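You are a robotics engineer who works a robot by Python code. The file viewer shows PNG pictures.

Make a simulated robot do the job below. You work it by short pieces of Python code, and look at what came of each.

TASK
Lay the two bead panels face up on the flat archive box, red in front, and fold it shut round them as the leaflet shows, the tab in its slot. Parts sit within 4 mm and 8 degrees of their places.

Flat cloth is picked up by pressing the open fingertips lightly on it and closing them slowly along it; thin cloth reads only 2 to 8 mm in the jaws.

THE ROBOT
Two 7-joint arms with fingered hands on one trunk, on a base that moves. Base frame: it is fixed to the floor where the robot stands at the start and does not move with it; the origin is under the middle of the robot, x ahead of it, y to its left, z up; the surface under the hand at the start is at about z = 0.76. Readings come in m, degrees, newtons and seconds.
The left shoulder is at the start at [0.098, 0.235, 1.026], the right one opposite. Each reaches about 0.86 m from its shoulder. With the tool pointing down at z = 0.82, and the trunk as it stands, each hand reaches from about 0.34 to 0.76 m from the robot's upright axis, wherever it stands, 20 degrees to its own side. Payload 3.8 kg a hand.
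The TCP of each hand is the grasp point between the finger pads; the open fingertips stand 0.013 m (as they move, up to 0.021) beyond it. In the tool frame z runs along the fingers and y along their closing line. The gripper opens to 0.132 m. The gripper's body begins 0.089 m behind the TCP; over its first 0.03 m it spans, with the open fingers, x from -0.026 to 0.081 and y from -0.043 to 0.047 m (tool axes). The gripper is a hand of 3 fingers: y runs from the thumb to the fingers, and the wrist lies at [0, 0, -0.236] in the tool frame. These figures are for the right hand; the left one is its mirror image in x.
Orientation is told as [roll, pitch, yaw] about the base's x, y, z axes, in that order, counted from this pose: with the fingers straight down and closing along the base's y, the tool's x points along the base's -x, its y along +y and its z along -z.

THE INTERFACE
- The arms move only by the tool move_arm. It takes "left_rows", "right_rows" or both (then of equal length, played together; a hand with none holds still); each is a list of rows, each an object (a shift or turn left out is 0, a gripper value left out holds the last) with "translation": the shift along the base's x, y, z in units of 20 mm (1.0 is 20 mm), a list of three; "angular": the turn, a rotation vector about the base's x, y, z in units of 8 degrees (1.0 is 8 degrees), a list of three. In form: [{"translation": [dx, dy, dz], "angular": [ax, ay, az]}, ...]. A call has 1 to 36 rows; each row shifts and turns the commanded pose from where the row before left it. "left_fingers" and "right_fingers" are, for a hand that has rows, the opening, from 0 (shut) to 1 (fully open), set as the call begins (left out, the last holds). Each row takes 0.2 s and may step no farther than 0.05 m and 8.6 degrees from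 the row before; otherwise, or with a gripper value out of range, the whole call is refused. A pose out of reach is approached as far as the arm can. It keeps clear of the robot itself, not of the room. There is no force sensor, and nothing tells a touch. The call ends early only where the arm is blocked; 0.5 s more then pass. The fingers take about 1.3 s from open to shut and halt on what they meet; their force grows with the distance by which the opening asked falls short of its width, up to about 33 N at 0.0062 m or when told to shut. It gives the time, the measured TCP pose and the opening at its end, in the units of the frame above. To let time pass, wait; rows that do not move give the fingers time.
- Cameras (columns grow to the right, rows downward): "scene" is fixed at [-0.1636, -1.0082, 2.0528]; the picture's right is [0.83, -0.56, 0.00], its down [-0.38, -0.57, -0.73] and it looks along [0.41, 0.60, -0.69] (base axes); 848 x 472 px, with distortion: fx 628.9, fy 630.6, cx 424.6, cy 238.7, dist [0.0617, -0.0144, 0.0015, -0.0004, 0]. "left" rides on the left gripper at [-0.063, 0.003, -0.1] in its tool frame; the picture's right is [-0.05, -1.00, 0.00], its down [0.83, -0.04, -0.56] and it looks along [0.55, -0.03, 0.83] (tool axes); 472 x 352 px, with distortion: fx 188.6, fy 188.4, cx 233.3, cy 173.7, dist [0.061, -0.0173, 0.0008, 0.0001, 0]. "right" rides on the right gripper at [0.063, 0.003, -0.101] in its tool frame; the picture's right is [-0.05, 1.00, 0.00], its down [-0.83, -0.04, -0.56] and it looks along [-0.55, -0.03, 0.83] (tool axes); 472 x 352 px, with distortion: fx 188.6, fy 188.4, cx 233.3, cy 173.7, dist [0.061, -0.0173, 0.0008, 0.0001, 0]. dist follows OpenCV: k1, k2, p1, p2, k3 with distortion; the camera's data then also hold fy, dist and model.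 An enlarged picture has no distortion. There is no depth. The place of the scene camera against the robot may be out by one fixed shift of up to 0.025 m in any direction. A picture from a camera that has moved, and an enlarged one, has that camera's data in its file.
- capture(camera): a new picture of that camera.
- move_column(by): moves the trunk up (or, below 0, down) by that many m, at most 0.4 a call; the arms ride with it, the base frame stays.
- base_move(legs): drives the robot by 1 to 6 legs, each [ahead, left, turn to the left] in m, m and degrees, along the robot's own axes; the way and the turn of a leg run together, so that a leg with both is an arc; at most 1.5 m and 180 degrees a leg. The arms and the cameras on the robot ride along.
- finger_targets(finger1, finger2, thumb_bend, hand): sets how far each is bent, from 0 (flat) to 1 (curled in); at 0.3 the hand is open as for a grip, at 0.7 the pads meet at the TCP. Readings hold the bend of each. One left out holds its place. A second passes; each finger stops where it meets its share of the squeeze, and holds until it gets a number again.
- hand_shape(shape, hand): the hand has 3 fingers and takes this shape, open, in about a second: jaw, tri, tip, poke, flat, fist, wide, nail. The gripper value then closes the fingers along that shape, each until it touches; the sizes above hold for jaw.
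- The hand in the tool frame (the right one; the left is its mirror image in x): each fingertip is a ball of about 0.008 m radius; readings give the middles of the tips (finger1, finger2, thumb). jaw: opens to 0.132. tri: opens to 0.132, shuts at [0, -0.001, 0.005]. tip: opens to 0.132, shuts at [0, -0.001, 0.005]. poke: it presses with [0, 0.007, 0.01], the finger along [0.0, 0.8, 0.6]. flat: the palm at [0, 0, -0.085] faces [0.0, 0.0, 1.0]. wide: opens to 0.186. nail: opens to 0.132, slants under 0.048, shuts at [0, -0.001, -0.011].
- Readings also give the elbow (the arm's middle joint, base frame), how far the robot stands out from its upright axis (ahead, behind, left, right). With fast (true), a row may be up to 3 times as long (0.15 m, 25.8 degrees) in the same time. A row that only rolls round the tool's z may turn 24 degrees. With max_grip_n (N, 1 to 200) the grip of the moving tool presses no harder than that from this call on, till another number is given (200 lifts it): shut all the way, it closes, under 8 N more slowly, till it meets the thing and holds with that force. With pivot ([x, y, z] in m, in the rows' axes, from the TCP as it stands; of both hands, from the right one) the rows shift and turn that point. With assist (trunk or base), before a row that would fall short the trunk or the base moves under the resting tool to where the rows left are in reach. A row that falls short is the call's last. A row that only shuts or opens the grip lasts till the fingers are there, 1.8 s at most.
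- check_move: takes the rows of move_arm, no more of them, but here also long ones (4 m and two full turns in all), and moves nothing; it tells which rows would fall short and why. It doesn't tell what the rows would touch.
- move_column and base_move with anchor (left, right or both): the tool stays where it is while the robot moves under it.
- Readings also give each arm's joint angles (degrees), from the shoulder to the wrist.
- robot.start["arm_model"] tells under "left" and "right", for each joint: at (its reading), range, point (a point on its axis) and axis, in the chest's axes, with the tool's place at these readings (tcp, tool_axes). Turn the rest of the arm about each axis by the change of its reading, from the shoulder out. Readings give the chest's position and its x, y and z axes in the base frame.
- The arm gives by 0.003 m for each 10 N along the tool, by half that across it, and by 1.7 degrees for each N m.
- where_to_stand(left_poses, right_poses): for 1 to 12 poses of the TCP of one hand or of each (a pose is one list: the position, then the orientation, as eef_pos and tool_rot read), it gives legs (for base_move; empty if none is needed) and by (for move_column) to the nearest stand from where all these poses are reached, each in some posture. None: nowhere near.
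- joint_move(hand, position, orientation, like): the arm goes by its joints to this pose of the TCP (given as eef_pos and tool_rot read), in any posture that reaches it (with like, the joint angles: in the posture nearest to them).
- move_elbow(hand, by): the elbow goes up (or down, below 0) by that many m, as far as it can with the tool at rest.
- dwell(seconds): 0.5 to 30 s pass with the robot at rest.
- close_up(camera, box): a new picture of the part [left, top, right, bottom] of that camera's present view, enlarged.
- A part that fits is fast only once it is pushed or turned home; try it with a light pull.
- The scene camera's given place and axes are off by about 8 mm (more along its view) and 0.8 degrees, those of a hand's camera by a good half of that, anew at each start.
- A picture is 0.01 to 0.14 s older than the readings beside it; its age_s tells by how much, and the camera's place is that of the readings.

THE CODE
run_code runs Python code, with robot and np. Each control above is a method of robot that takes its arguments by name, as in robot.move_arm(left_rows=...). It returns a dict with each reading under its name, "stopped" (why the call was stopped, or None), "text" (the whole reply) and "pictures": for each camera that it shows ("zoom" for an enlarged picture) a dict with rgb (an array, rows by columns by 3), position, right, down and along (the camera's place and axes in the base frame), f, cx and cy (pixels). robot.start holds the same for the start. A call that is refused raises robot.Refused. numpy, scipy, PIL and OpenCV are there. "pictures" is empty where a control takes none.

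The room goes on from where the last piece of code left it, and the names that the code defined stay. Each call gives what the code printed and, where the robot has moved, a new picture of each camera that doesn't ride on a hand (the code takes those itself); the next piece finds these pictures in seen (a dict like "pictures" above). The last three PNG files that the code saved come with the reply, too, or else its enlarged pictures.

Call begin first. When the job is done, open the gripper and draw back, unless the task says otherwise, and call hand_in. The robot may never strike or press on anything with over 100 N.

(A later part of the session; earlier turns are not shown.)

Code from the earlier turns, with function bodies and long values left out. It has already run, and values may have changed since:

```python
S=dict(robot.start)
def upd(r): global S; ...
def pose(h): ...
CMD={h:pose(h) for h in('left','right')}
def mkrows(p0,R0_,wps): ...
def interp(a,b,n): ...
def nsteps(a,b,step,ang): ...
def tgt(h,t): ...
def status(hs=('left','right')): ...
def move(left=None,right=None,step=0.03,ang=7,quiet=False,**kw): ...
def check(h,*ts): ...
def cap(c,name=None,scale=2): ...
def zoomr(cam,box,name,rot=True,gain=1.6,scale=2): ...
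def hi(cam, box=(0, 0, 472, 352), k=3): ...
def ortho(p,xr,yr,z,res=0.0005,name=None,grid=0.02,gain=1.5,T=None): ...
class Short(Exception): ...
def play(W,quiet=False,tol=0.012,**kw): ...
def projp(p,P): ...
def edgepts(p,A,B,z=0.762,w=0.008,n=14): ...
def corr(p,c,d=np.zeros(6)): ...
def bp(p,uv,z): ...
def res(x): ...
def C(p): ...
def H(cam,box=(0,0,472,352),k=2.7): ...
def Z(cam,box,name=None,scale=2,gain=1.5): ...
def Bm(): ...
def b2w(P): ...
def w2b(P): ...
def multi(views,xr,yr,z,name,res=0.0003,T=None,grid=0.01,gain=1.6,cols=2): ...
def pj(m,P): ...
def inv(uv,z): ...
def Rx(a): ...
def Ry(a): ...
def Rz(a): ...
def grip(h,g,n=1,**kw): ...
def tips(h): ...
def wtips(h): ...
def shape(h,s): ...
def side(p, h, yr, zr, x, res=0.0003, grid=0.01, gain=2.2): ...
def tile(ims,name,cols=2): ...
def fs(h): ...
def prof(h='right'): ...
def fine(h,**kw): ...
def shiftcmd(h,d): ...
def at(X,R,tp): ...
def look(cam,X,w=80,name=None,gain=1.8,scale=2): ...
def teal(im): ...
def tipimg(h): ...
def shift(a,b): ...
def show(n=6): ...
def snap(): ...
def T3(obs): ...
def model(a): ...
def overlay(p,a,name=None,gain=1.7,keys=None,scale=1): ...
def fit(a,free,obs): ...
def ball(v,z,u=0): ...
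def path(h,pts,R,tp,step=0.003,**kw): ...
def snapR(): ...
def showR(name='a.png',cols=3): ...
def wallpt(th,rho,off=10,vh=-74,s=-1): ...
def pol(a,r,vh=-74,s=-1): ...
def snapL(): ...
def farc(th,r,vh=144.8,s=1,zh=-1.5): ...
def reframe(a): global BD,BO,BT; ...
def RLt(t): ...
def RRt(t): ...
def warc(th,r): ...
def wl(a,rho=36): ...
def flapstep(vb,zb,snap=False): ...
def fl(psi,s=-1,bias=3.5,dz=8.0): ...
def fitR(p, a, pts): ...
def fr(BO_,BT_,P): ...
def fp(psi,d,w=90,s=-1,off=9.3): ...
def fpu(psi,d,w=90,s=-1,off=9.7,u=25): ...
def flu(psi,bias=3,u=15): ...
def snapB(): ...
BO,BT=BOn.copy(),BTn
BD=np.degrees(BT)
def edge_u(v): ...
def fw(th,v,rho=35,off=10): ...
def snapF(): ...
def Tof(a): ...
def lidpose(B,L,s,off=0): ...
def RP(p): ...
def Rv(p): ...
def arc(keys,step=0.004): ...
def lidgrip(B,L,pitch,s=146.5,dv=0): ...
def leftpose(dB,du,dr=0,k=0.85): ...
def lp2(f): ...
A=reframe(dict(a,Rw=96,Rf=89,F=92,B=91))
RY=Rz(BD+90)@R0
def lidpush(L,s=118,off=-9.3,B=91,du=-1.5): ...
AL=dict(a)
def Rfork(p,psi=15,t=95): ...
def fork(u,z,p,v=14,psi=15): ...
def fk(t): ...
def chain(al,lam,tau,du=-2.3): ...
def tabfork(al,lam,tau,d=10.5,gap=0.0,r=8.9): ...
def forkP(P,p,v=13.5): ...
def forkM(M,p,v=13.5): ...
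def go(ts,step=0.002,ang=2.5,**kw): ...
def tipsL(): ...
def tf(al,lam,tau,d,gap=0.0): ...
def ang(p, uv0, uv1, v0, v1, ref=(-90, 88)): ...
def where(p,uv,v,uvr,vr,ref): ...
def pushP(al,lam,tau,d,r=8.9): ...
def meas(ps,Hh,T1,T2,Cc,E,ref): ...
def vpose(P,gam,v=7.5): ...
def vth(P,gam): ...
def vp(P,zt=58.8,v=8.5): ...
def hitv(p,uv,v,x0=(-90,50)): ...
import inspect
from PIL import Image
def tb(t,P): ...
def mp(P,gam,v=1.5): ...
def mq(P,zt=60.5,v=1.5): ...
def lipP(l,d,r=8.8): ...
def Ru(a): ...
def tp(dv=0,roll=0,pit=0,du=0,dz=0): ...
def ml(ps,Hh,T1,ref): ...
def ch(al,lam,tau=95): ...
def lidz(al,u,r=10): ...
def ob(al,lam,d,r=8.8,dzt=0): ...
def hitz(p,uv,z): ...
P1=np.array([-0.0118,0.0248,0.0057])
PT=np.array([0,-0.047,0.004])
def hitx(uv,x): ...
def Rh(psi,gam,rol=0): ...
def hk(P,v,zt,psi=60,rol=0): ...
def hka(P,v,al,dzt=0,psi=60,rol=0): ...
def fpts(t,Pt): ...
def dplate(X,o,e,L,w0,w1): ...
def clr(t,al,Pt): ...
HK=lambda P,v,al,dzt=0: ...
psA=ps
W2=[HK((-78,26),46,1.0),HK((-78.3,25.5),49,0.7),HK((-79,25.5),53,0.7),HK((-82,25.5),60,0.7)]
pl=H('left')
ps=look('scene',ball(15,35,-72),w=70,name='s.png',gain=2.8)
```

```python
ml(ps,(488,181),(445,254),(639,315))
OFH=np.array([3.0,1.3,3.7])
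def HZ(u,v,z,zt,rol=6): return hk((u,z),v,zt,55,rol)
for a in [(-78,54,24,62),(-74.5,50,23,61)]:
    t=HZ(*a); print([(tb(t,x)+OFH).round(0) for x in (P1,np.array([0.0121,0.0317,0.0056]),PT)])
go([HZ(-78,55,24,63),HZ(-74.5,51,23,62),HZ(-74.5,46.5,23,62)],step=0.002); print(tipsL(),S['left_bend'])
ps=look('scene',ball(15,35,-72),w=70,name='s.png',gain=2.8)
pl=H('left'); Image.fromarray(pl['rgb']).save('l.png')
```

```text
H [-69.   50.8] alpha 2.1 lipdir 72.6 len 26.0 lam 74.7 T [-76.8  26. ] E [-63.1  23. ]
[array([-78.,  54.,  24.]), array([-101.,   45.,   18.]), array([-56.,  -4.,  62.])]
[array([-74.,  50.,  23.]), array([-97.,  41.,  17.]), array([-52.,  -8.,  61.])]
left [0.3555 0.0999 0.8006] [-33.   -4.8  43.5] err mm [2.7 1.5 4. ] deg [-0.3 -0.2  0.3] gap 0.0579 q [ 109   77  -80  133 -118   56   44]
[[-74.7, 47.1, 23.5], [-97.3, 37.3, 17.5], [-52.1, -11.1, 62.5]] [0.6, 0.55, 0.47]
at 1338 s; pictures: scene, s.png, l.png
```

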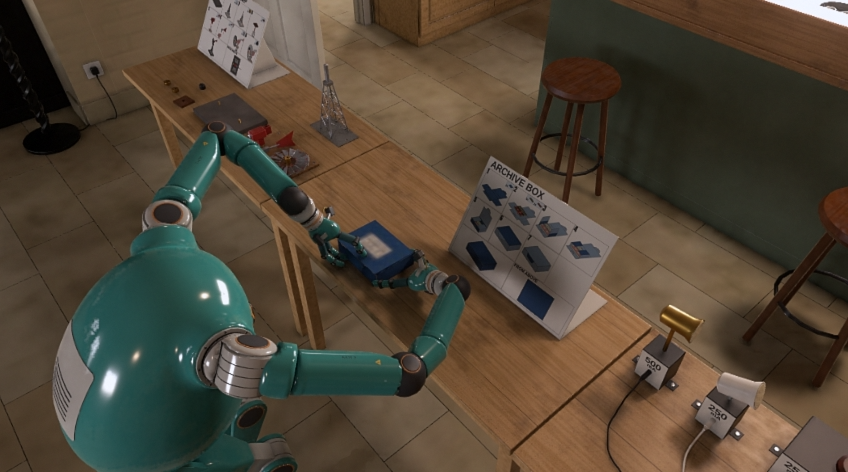

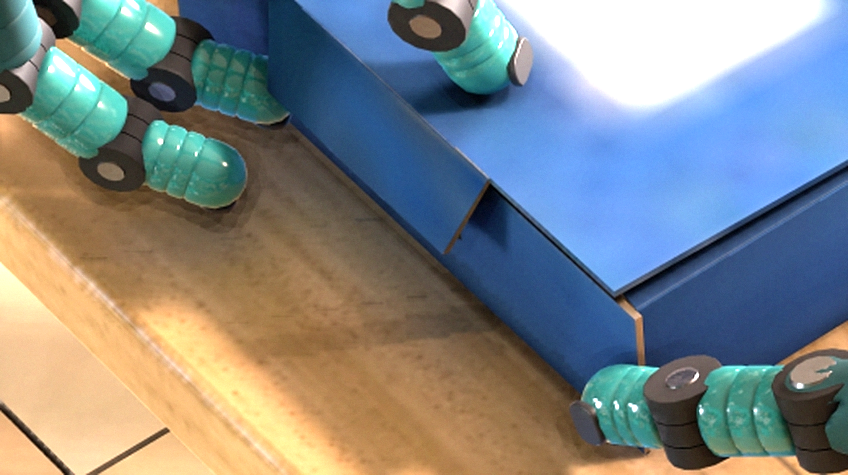

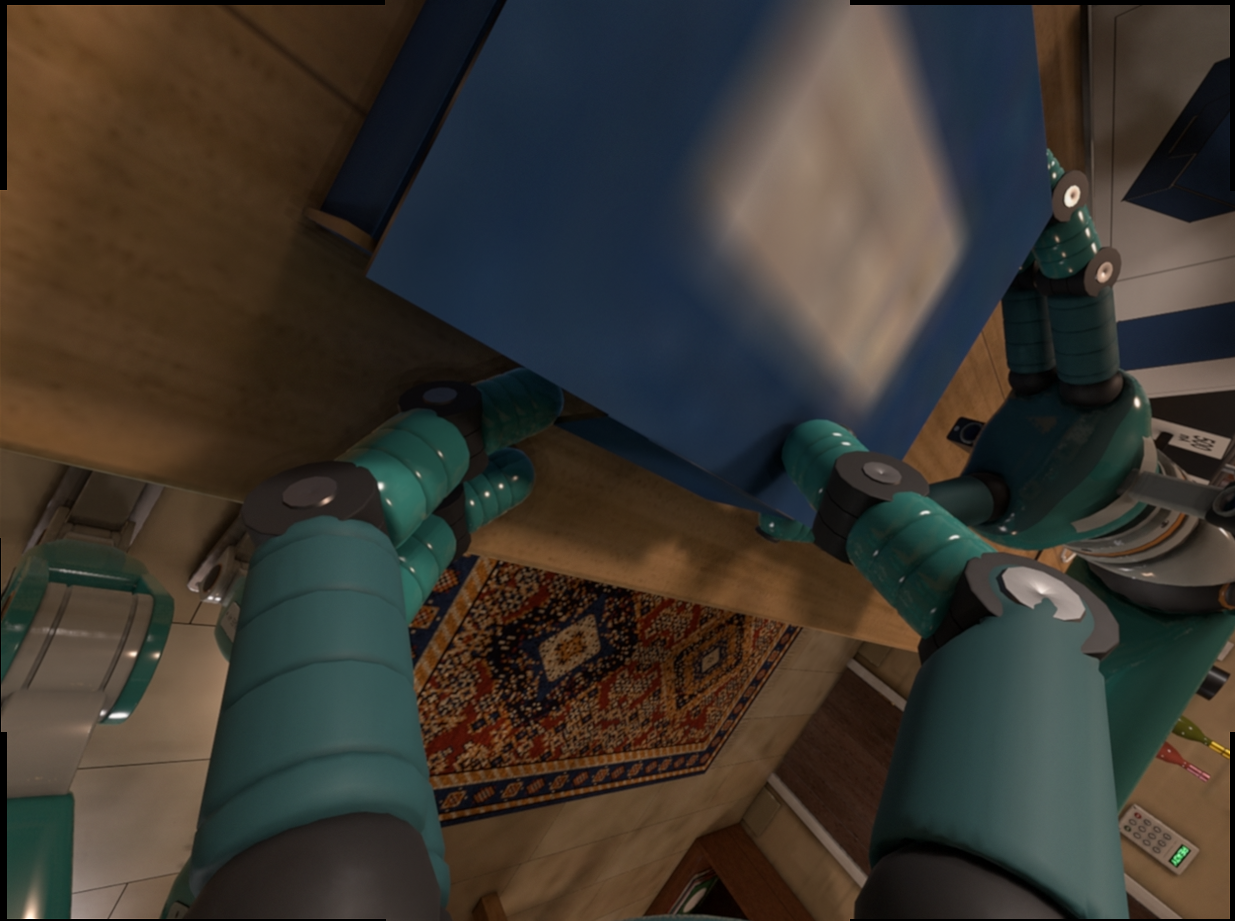

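```python
go([HZ(-75,45.3,23,62),HZ(-78,44.8,24,63.5),HZ(-78.5,44.8,30,69)],step=0.001); print(tipsL(),S['left_bend'])
ps=look('scene',ball(15,35,-72),w=70,name='s.png',gain=2.8)
pl=H('left'); Image.fromarray(pl['rgb']).save('l.png')
```

```text
left [0.3516 0.0982 0.8087] [-33.2  -4.9  43.5] err mm [2.5 2.  5.1] deg [-0.4 -0.4  0.3] gap 0.0576 q [ 110   77  -79  134 -117   58   44]
[[-78.7, 45.9, 31.6], [-101.3, 36.1, 25.5], [-56.2, -12.3, 70.7]] [0.6, 0.55, 0.47]
at 1341 s; pictures: scene, s.png, l.png
```

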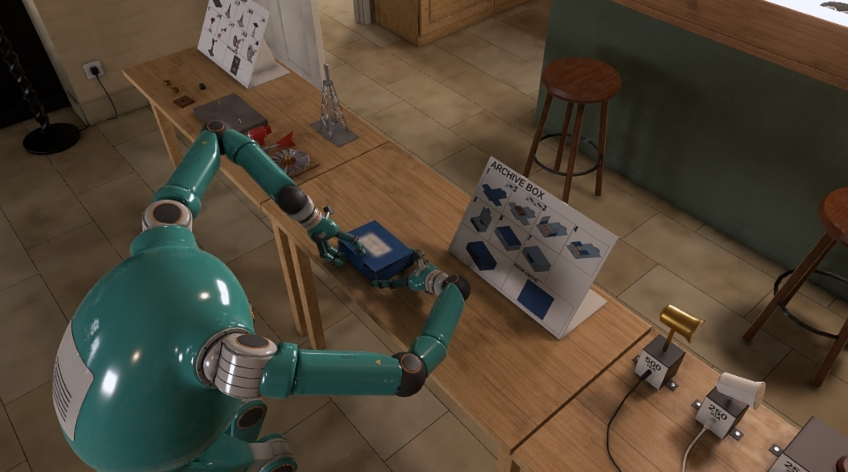

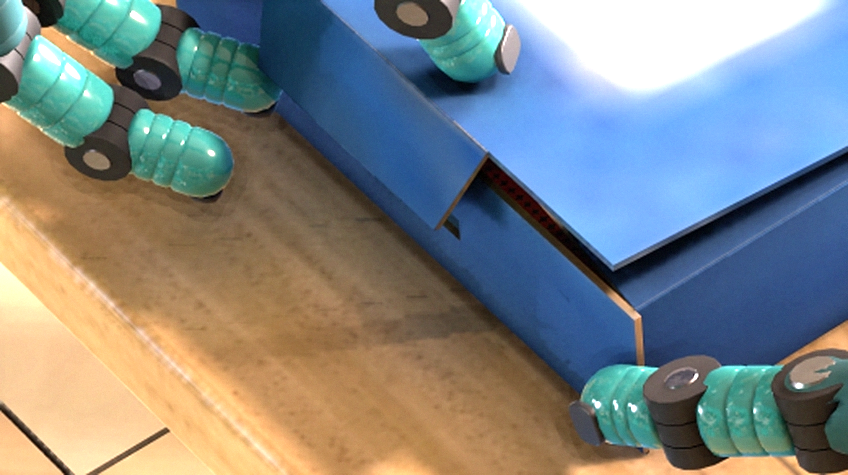

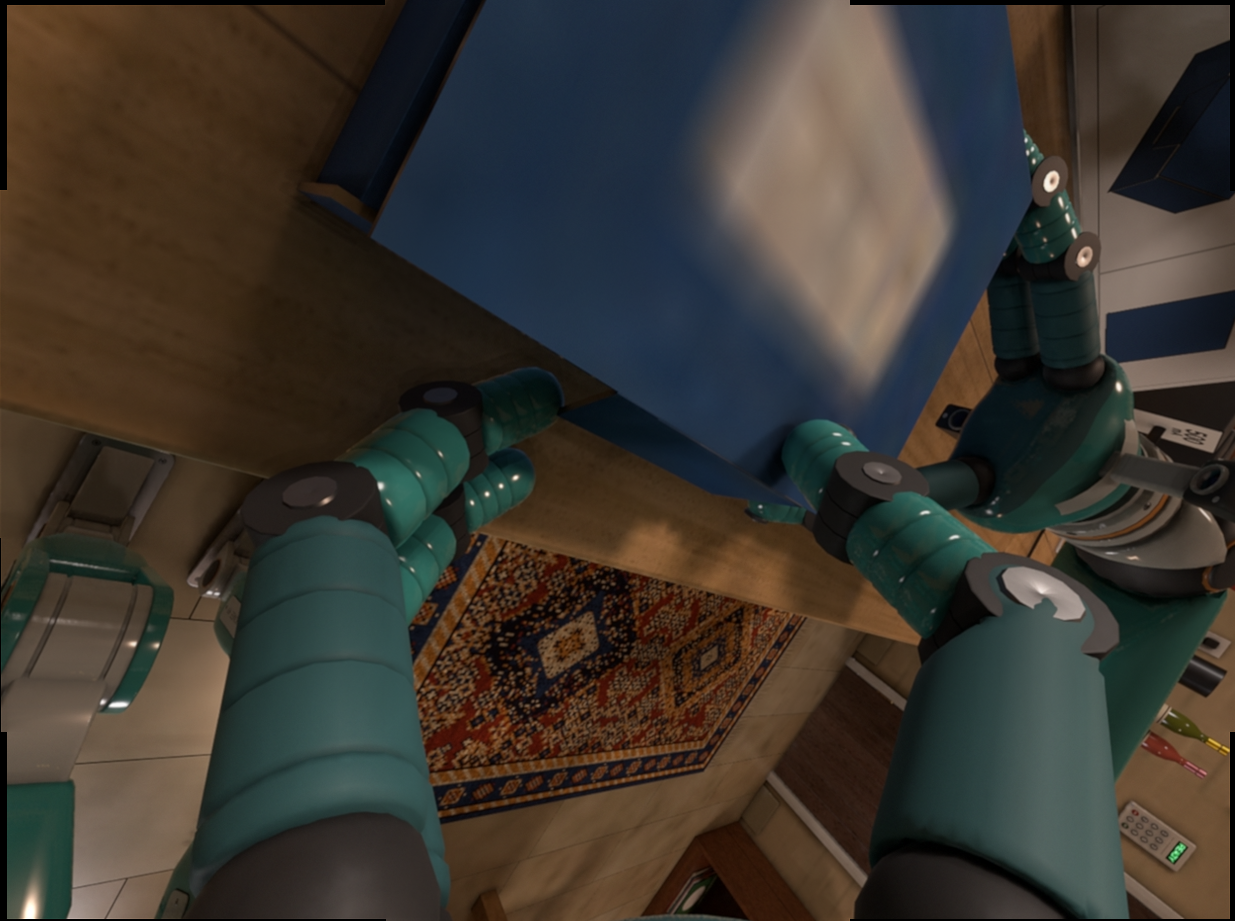

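```python
ml(ps,(487,154),(438,229),(639,316))
go([HZ(-78.5,45.3,44,83),HZ(-78.5,47,52,91),HZ(-82,55,62,102),HZ(-88,60,76,116)],step=0.003); print(tipsL(),S['left_bend'])
r=upd(robot.dwell(seconds=2))
ps=look('scene',ball(0,55,-75),w=60,name='s.png',gain=3)
```

```text
H [-68.6  59.6] alpha 5.8 lipdir 68.7 len 25.8 lam 74.5 T [-78.   35.4] E [-64.6  31.4]
left [0.34   0.1118 0.8546] [-33.5  -4.9  43.5] err mm [2.6 1.7 4.7] deg [0.1 0.1 0.4] gap 0.0577 q [ 117   83  -78  137 -107   59   41]
[[-88.2, 60.9, 77.4], [-110.8, 51.1, 71.3], [-65.9, 2.9, 116.8]] [0.6, 0.55, 0.47]
at 1347 s; pictures: scene, s.png
```

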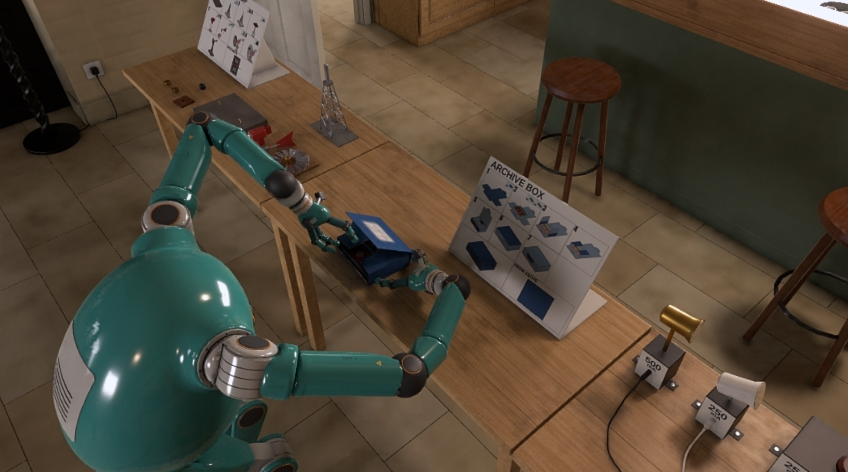

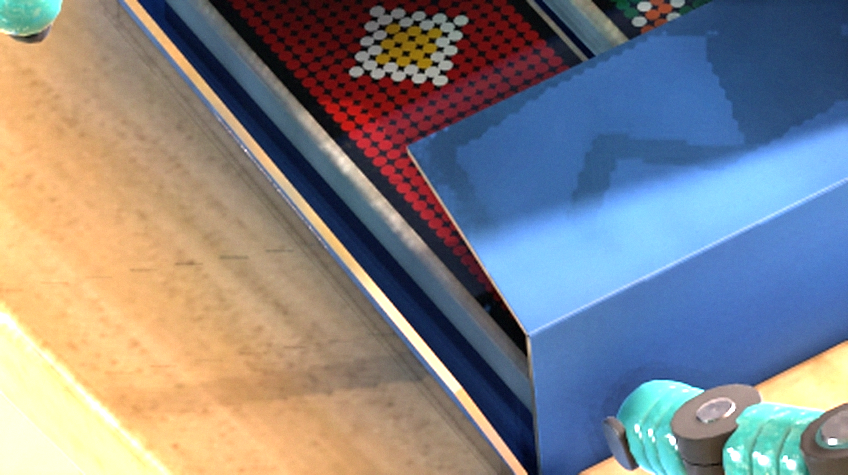

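```python
ps=look('scene',ball(0,55,-20),w=150,name='s.png',gain=2)
pl=H('left'); Image.fromarray(pl['rgb']).save('l.png')
pr=H('right'); Image.fromarray(pr['rgb']).save('r.png')
print(S['right_bend'],S['right_finger_gap'],(w2b(wtips('right'))*1000-[0,0,760.2]).round(1))
```

```text
[0.34, 0.34, 0.34] 0.1189 [[ 68.3 -71.2  34.7]
 [ 69.1 -80.1  12.6]
 [-65.  -84.4  23.9]]
at 1347 s; pictures: s.png, l.png, r.png
```

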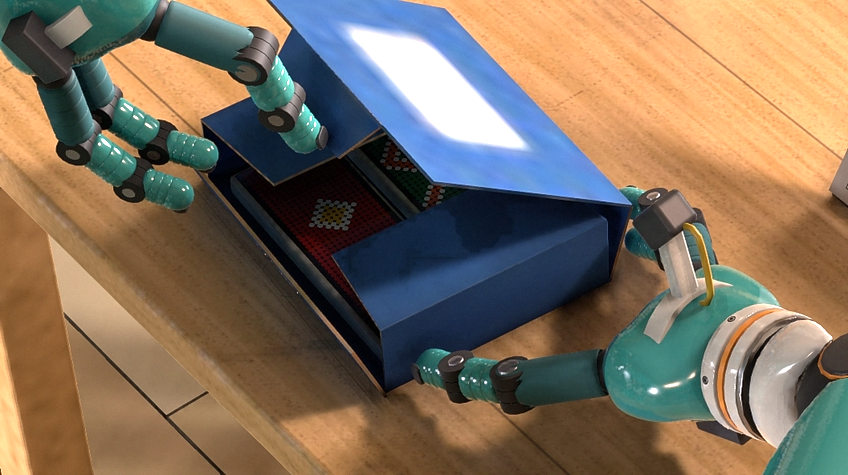

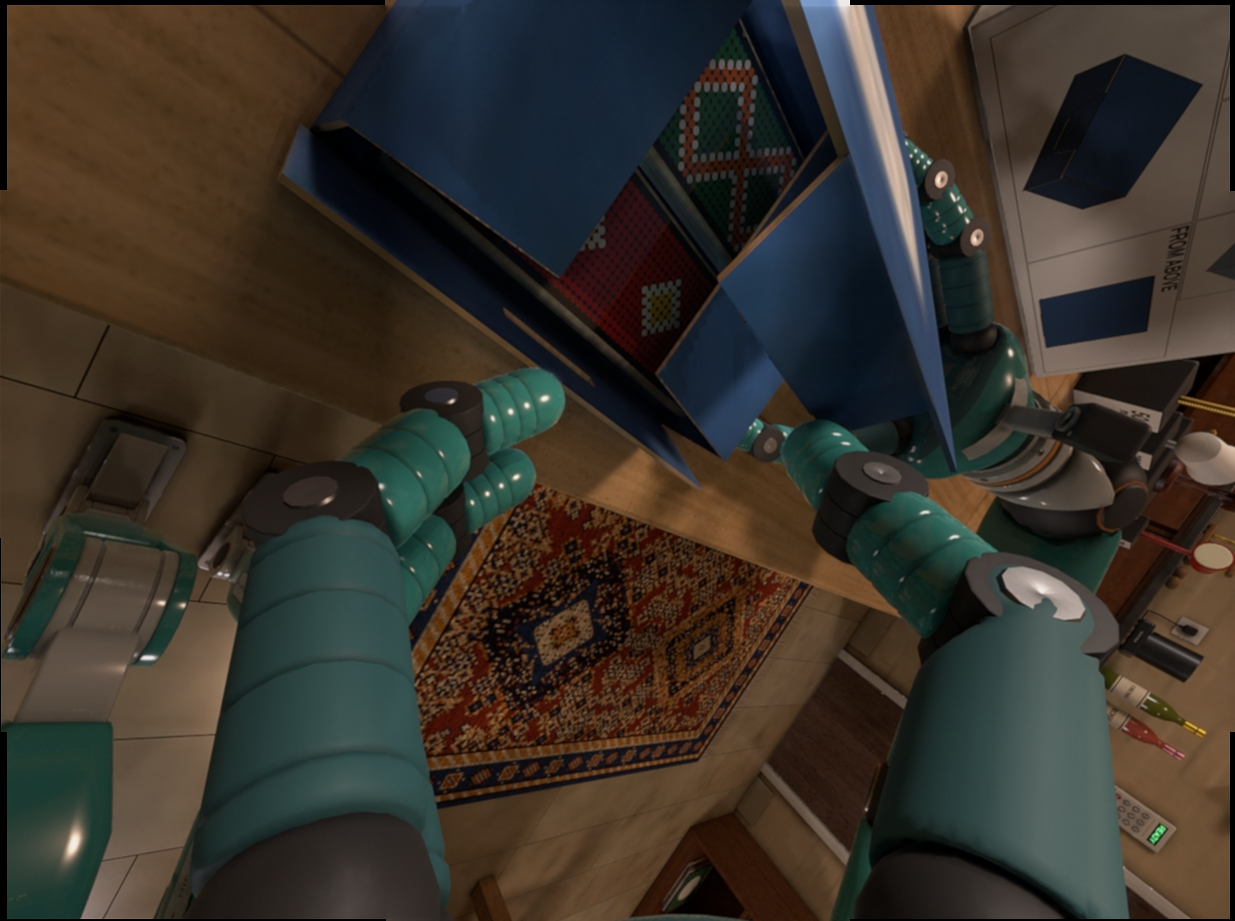

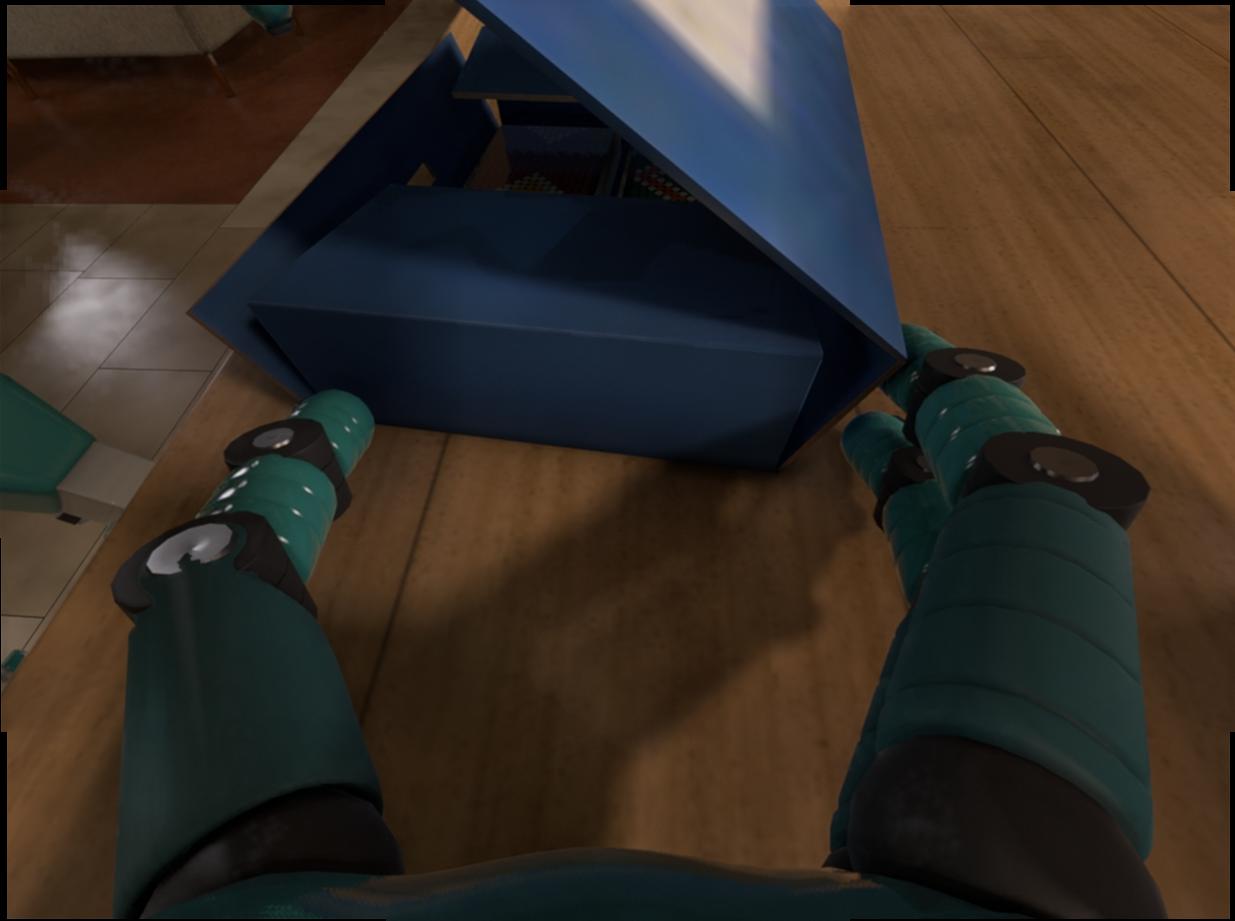

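```python
t=CMD['left']; go([(t[0]+Rz(BD)@np.array([-0.025,0.005,0.0]),t[1])],step=0.003); print(tipsL())
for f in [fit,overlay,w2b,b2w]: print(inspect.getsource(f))
print(A,AL,BO,BD)
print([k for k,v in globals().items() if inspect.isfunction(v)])
ps=look('scene',ball(0,60,-20),w=130,name='s.png',gain=2)
```

```text
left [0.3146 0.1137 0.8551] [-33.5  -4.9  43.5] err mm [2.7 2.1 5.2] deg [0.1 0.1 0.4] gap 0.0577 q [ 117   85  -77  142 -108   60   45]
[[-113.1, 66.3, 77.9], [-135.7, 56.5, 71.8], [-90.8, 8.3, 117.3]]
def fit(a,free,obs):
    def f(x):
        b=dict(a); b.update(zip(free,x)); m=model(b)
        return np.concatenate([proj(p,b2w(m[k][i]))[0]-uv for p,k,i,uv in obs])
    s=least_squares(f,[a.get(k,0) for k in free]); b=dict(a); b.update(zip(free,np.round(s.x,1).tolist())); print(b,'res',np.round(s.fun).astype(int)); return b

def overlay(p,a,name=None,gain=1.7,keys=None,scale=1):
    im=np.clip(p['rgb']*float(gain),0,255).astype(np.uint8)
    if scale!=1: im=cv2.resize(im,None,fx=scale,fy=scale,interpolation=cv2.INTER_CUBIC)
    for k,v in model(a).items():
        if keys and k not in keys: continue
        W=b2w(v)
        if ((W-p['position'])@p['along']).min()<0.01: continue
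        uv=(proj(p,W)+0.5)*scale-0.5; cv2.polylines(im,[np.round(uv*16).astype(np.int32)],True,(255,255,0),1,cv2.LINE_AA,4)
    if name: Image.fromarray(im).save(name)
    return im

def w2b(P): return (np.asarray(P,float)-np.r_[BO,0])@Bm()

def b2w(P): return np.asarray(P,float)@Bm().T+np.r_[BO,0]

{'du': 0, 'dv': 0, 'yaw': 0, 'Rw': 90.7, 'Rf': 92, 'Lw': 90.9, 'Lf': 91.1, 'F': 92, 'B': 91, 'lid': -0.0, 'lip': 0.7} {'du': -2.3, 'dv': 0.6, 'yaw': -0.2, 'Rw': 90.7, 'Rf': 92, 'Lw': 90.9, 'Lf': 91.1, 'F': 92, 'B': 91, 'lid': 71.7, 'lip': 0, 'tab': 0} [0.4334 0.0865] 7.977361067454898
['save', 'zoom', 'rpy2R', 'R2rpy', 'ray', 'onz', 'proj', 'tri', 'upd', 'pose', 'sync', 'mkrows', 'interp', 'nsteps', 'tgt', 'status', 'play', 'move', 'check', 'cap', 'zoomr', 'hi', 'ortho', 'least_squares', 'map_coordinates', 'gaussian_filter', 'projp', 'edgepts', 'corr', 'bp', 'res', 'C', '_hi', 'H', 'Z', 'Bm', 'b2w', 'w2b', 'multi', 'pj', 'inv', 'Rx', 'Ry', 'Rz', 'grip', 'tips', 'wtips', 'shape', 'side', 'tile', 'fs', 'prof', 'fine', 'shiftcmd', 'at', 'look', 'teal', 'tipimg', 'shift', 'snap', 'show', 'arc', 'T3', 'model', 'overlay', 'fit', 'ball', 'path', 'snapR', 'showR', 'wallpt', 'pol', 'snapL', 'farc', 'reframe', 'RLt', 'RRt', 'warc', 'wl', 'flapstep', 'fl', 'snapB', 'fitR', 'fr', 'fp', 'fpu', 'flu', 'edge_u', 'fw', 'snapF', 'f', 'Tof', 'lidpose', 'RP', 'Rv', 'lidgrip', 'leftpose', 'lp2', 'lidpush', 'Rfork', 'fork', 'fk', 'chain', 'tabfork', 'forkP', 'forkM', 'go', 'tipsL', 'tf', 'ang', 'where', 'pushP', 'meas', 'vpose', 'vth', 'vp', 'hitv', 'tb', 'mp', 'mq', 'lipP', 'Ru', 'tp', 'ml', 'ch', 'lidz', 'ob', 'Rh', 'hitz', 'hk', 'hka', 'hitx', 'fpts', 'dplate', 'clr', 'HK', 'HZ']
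at 1349 s; pictures: scene, s.png
```

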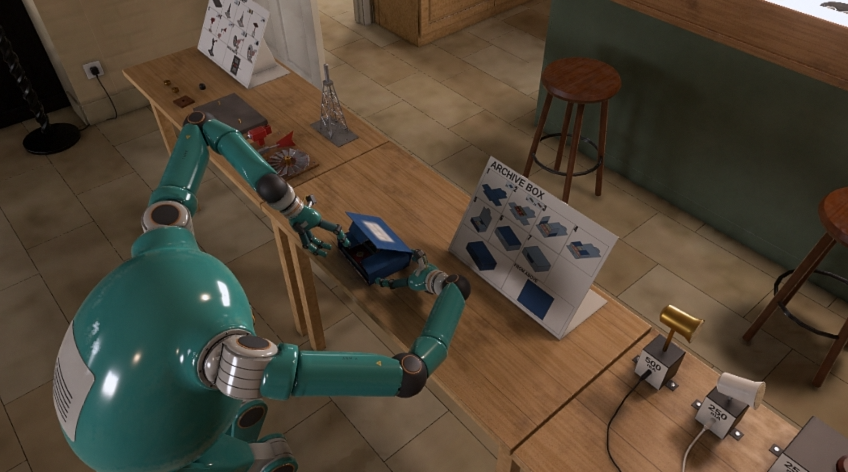

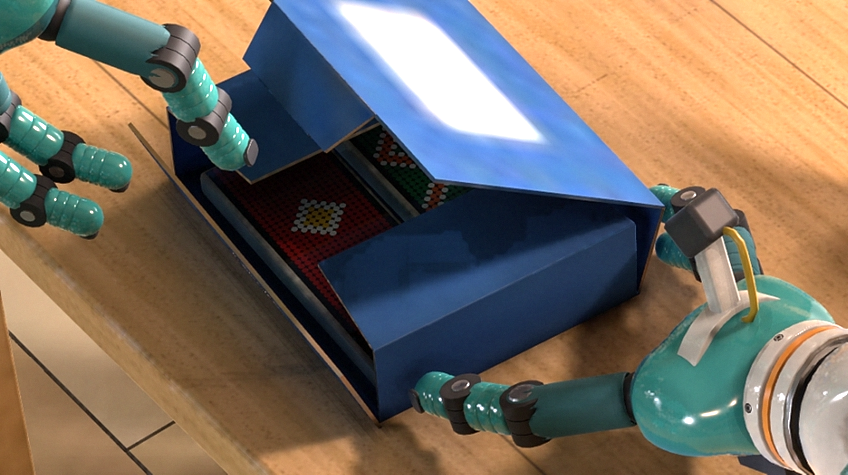

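```python
t=CMD['left']
go([(t[0]+np.array([0,0.07,0.03]),t[1]),(ball(135,115,-60),Ru(-42)@RY)],step=0.012,ang=5); print(tipsL())
pl=H('left'); Image.fromarray(pl['rgb']).save('l.png')
pz=look('left',ball(30,105,-45),w=120,name='z.png',gain=3)
pr=H('right'); Image.fromarray(pr['rgb']).save('r.png')
```

```text
left [0.3581 0.2145 0.8796] [ 0.3 42.3 98. ] err mm [2.9 2.6 4.4] deg [-0.3  0.2 -0.2] gap 0.0577 q [108  98 -79 110 -44  54  31]
[[-82.0, 143.0, 107.4], [-88.5, 124.6, 123.5], [-9.4, 134.3, 115.8]]
at 1354 s; pictures: scene, l.png, z.png, r.png
```

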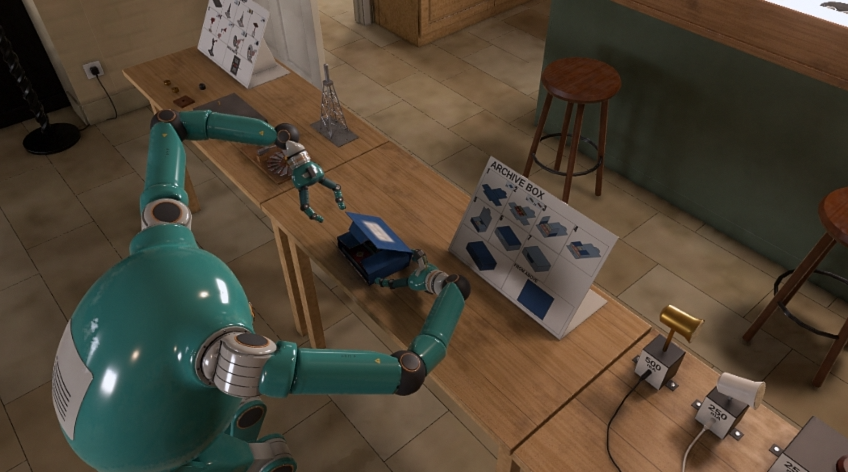

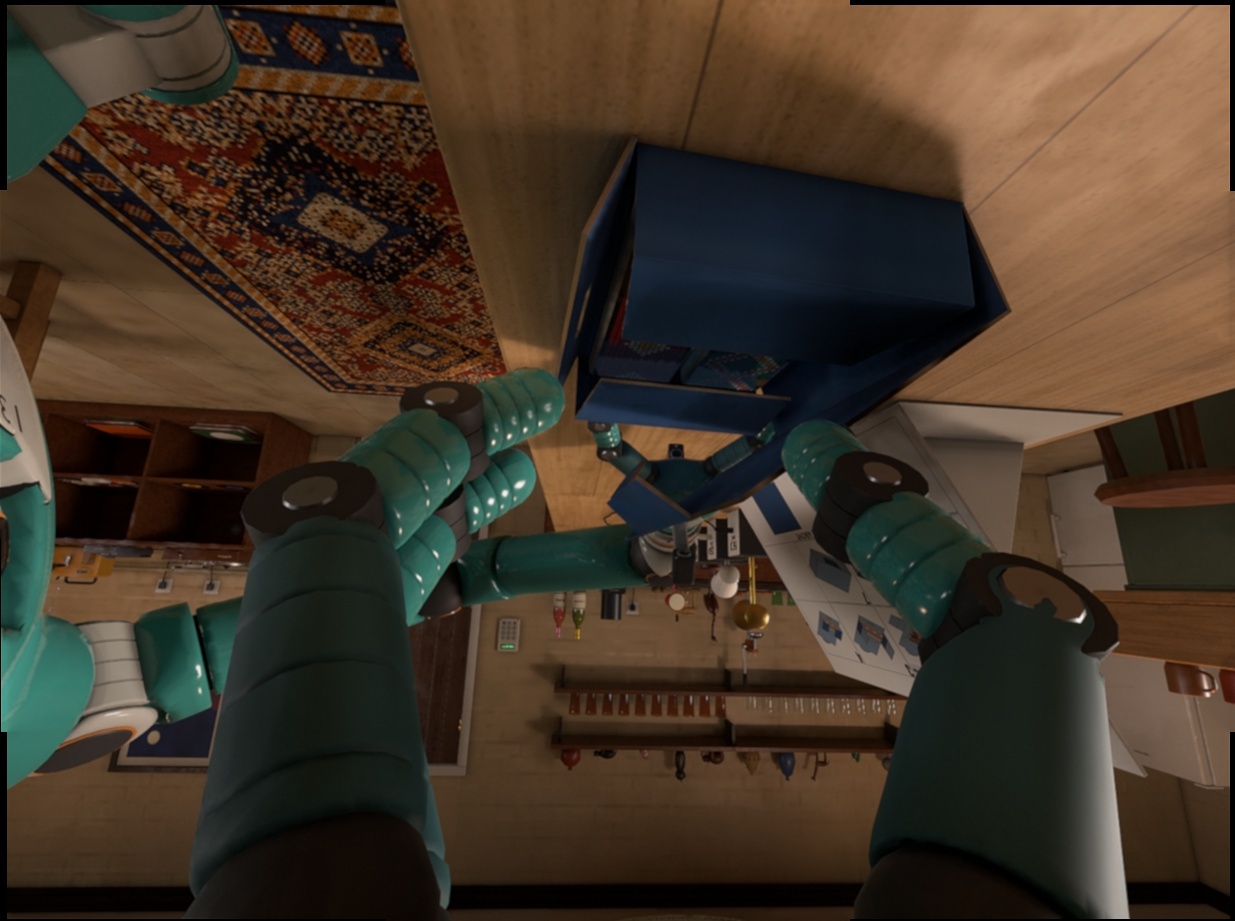

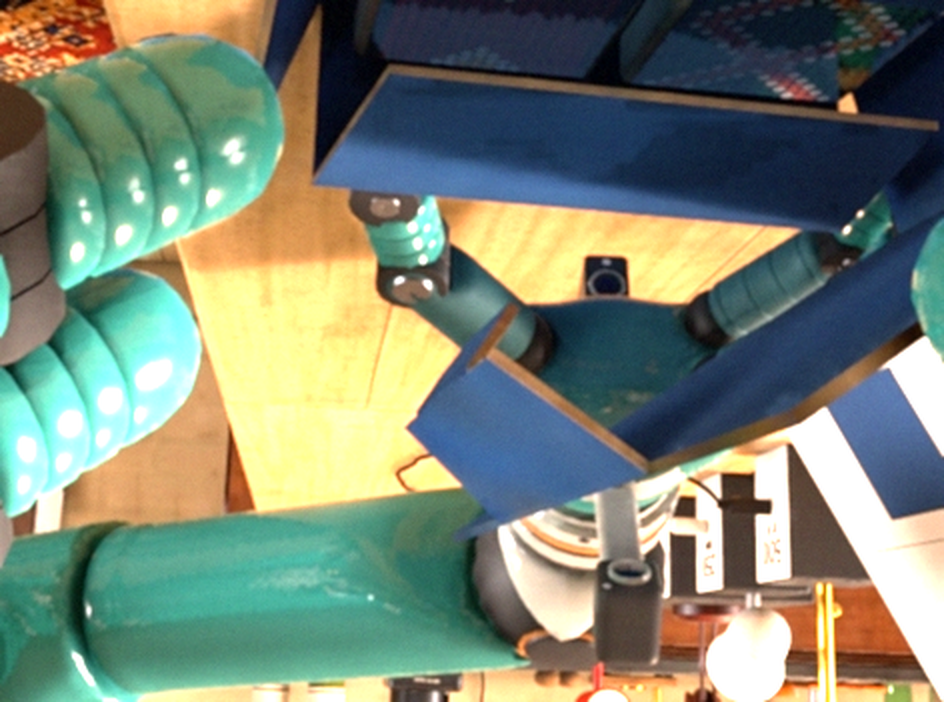

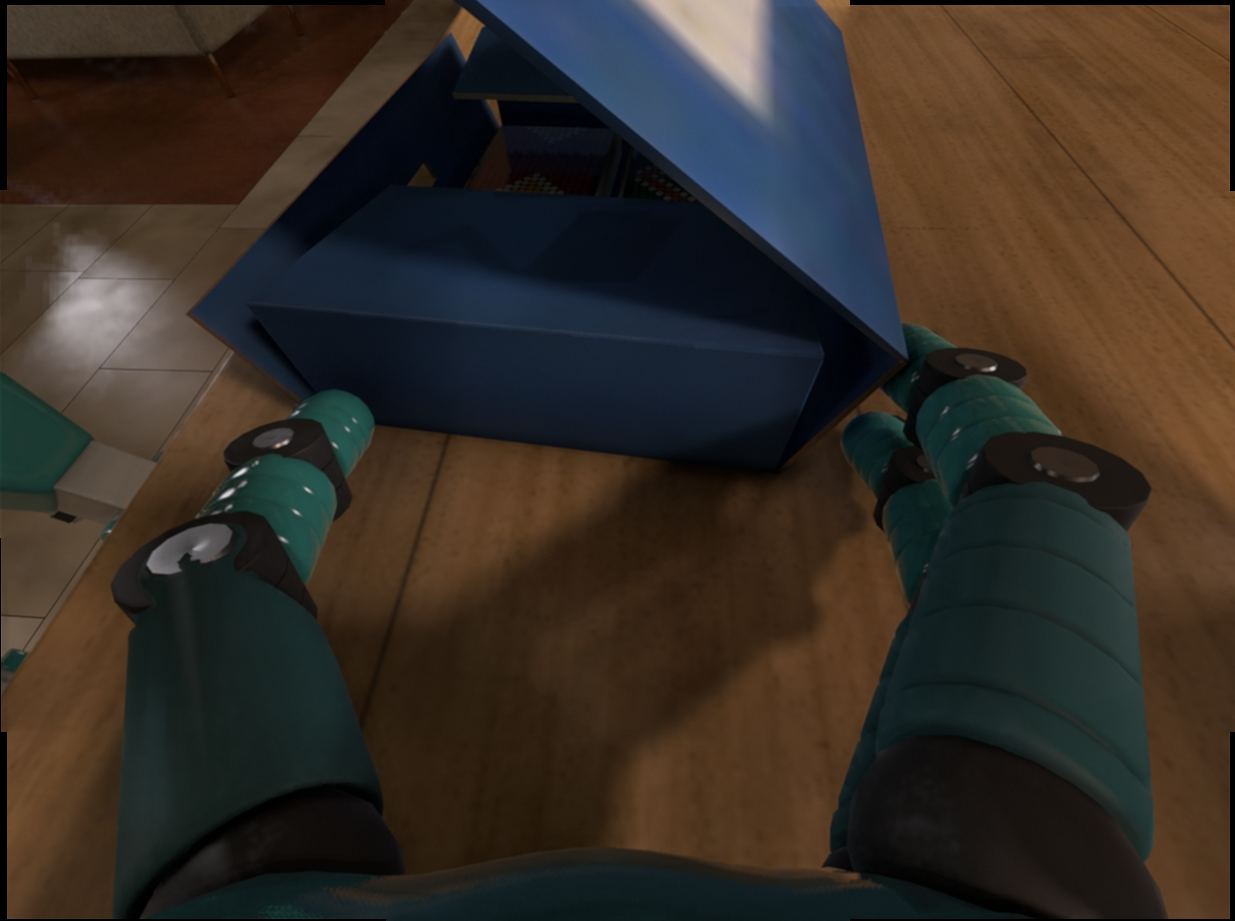

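```python
a0=dict(AL); a0.update(du=-12,dv=15,yaw=-6,F=69,B=70,lid=72,lip=75,tab=90)
obsL=[(pl,'F',0,(634,141)),(pl,'F',3,(582,233)),(pl,'Lw',1,(961,204)),(pl,'Lw',2,(973,305)),(pl,'Lw',3,(635,257)),(pl,'B',3,(1009,311)),(pz,'lid',3,(800,417)),(pz,'lip',0,(648,467)),(pz,'lip',3,(490,354)),(pz,'lip',2,(409,427)),(pz,'tab',3,(512,310)),(pz,'Rf',0,(315,183)),(pz,'Rf',3,(390,68)),(pz,'Rf',2,(938,126))]
obsR=[(pr,'F',2,(190,313)),(pr,'Rw',3,(249,306)),(pr,'Rw',2,(822,353)),(pr,'Rw',1,(778,468)),(pr,'B',2,(905,360)),(pr,'F',3,(452,35)),(pr,'Rf',3,(391,186))]
aL=fit(a0,['du','dv','yaw','F','B','lid','lip','tab','Lw','Rw','Rf'],obsL)
aR=fit(aL,['du','dv','yaw','F','B','Rw'],obsR)
aB=fit(aL,['du','dv','yaw','F','B','lid','lip','tab','Lw','Rw','Rf'],obsL+obsR)
overlay(pl,aL,'l.png'); overlay(pz,aL,'z.png',gain=3); overlay(pr,aR,'r.png');
print(pose('right'),CMD['right'])
```

```text
{'du': 54.2, 'dv': 11.5, 'yaw': 14.8, 'Rw': 123.4, 'Rf': 33.5, 'Lw': 166.5, 'Lf': 91.1, 'F': 10.3, 'B': 123.5, 'lid': -21.6, 'lip': 95.4, 'tab': 67.7} res [  60   62    5   -1  108  -40   36  -42   67   32   -2  -44  -78   42
   -5  -36   42   38   86  -48    1   30   36  -97  -22   29 -240  -38]
{'du': -11.1, 'dv': 6.1, 'yaw': -3.9, 'Rw': 136.4, 'Rf': 33.5, 'Lw': 166.5, 'Lf': 91.1, 'F': 89.3, 'B': 72.5, 'lid': -21.6, 'lip': 95.4, 'tab': 67.7} res [  6  39  58  -5 -36 -32 -10  20  -5  19 -13   2   2 -32]
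{'du': 12.8, 'dv': 13.4, 'yaw': -5.2, 'Rw': 117.0, 'Rf': 51.9, 'Lw': 123.9, 'Lf': 91.1, 'F': 54.1, 'B': 95.4, 'lid': 6.3, 'lip': 116.0, 'tab': 68.4} res [  41    3   14   -9   42   -5   -9   11   24   25    6   -5  -28   82
  -29   -8   34   37   14  -52  -10   29 -105 -113 -136  -21 -388  -53
   40   31  119  -26   72  -46   69    2    7  -16    0   17   62  -62]
(array([0.4473, 0.0034, 0.7858]), array([[-0.075 ,  0.9827, -0.1694],
       [ 0.3654,  0.1852,  0.9123],
       [ 0.9278,  0.0065, -0.3729]])) (array([0.4458, 0.0059, 0.7867]), array([[-0.0681,  0.9833, -0.1686],
       [ 0.3684,  0.1818,  0.9117],
       [ 0.9272,  0.    , -0.3746]]))
at 1354 s; pictures: l.png, z.png, r.png
```

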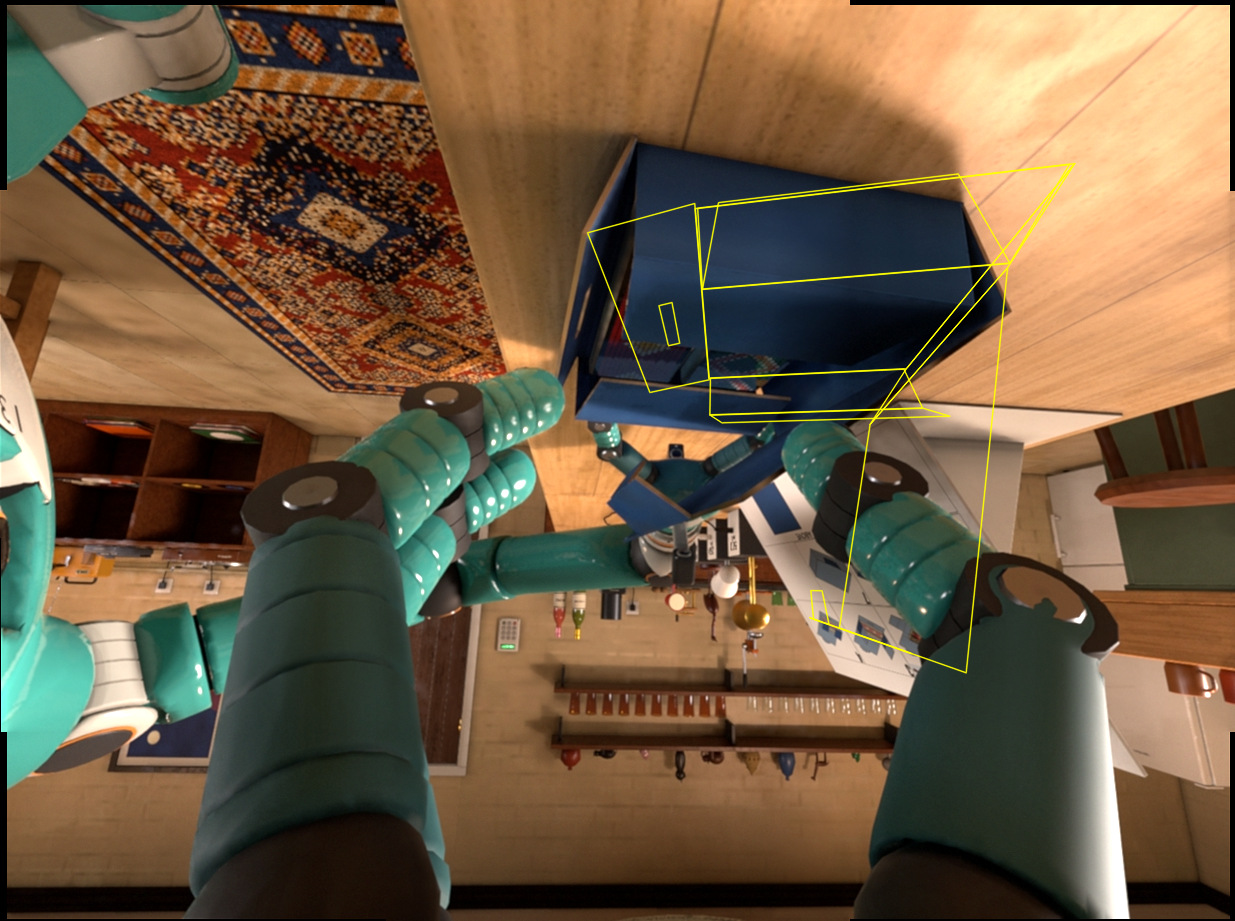

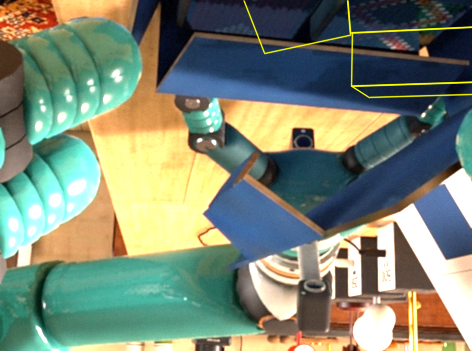

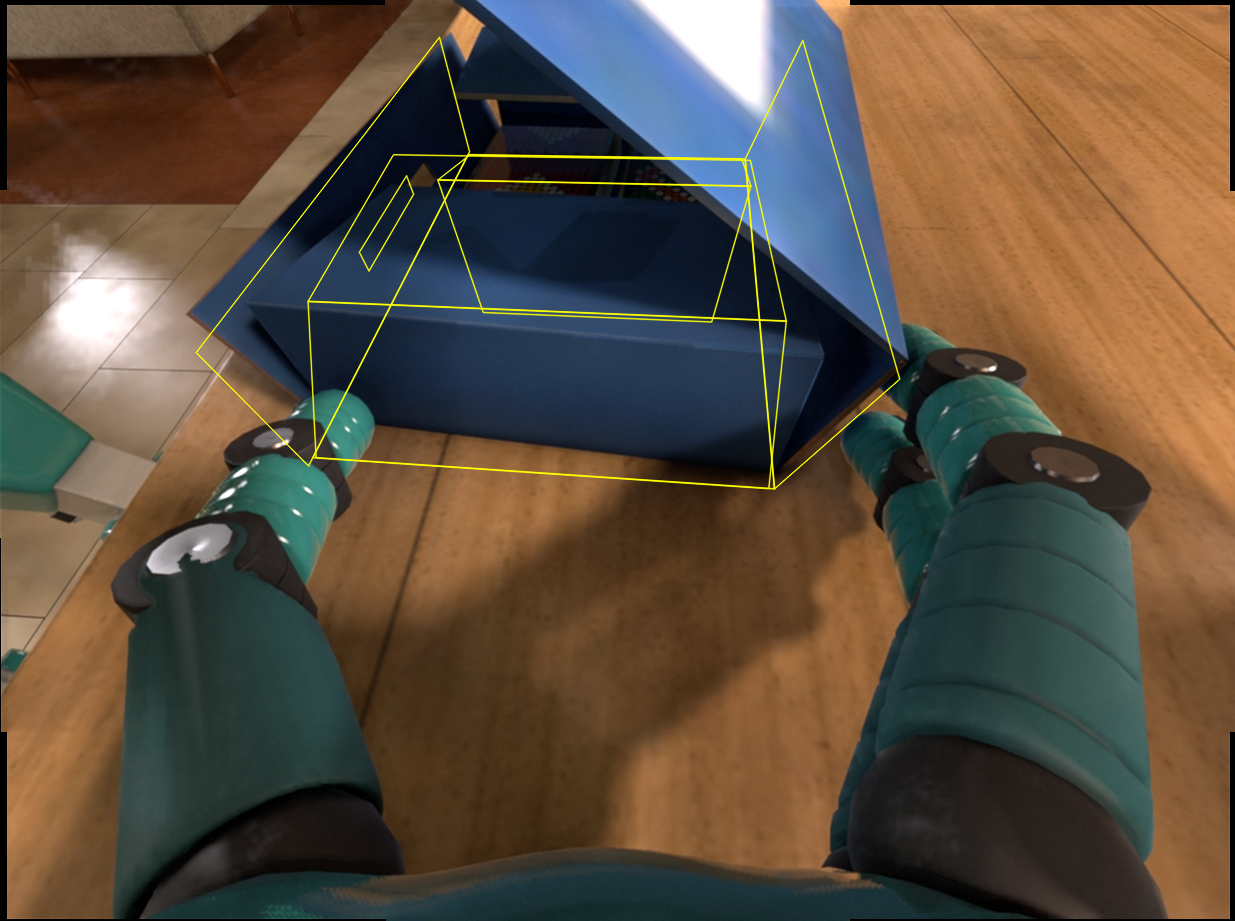

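```python
obsL=[(p,k,i,(np.array(uv)/2 if p is pz else uv)) for p,k,i,uv in obsL]
aL=fit(a0,['du','dv','yaw','F','B','lid','lip','tab','Lw','Rw','Rf'],obsL)
aR=fit(aL,['du','dv','yaw','F','B'],obsR)
overlay(pl,aL,'l.png'); overlay(pz,aL,'z.png',gain=3,scale=2); overlay(pr,aR,'r.png');
```

```text
{'du': -4.8, 'dv': 12.3, 'yaw': -7.6, 'Rw': 88.5, 'Rf': 96.0, 'Lw': 90.5, 'Lf': 91.1, 'F': 67.5, 'B': 72.0, 'lid': 72.3, 'lip': 71.9, 'tab': 87.1} res [ 3 -2 -1  2 -2  1  0  1 -1 -1  1  0 -2  0  2  1 -1  1 -1  0  1 -1  0  0
  1  0  0  0]
{'du': -3.1, 'dv': 15.9, 'yaw': -7.4, 'Rw': 88.5, 'Rf': 96.0, 'Lw': 90.5, 'Lf': 91.1, 'F': 70.5, 'B': 71.8, 'lid': 72.3, 'lip': 71.9, 'tab': 87.1} res [ 1 -2  2  0  1  4 -4  0  0 -1 -4 -4  2  4]
at 1354 s; pictures: l.png, z.png, r.png
```

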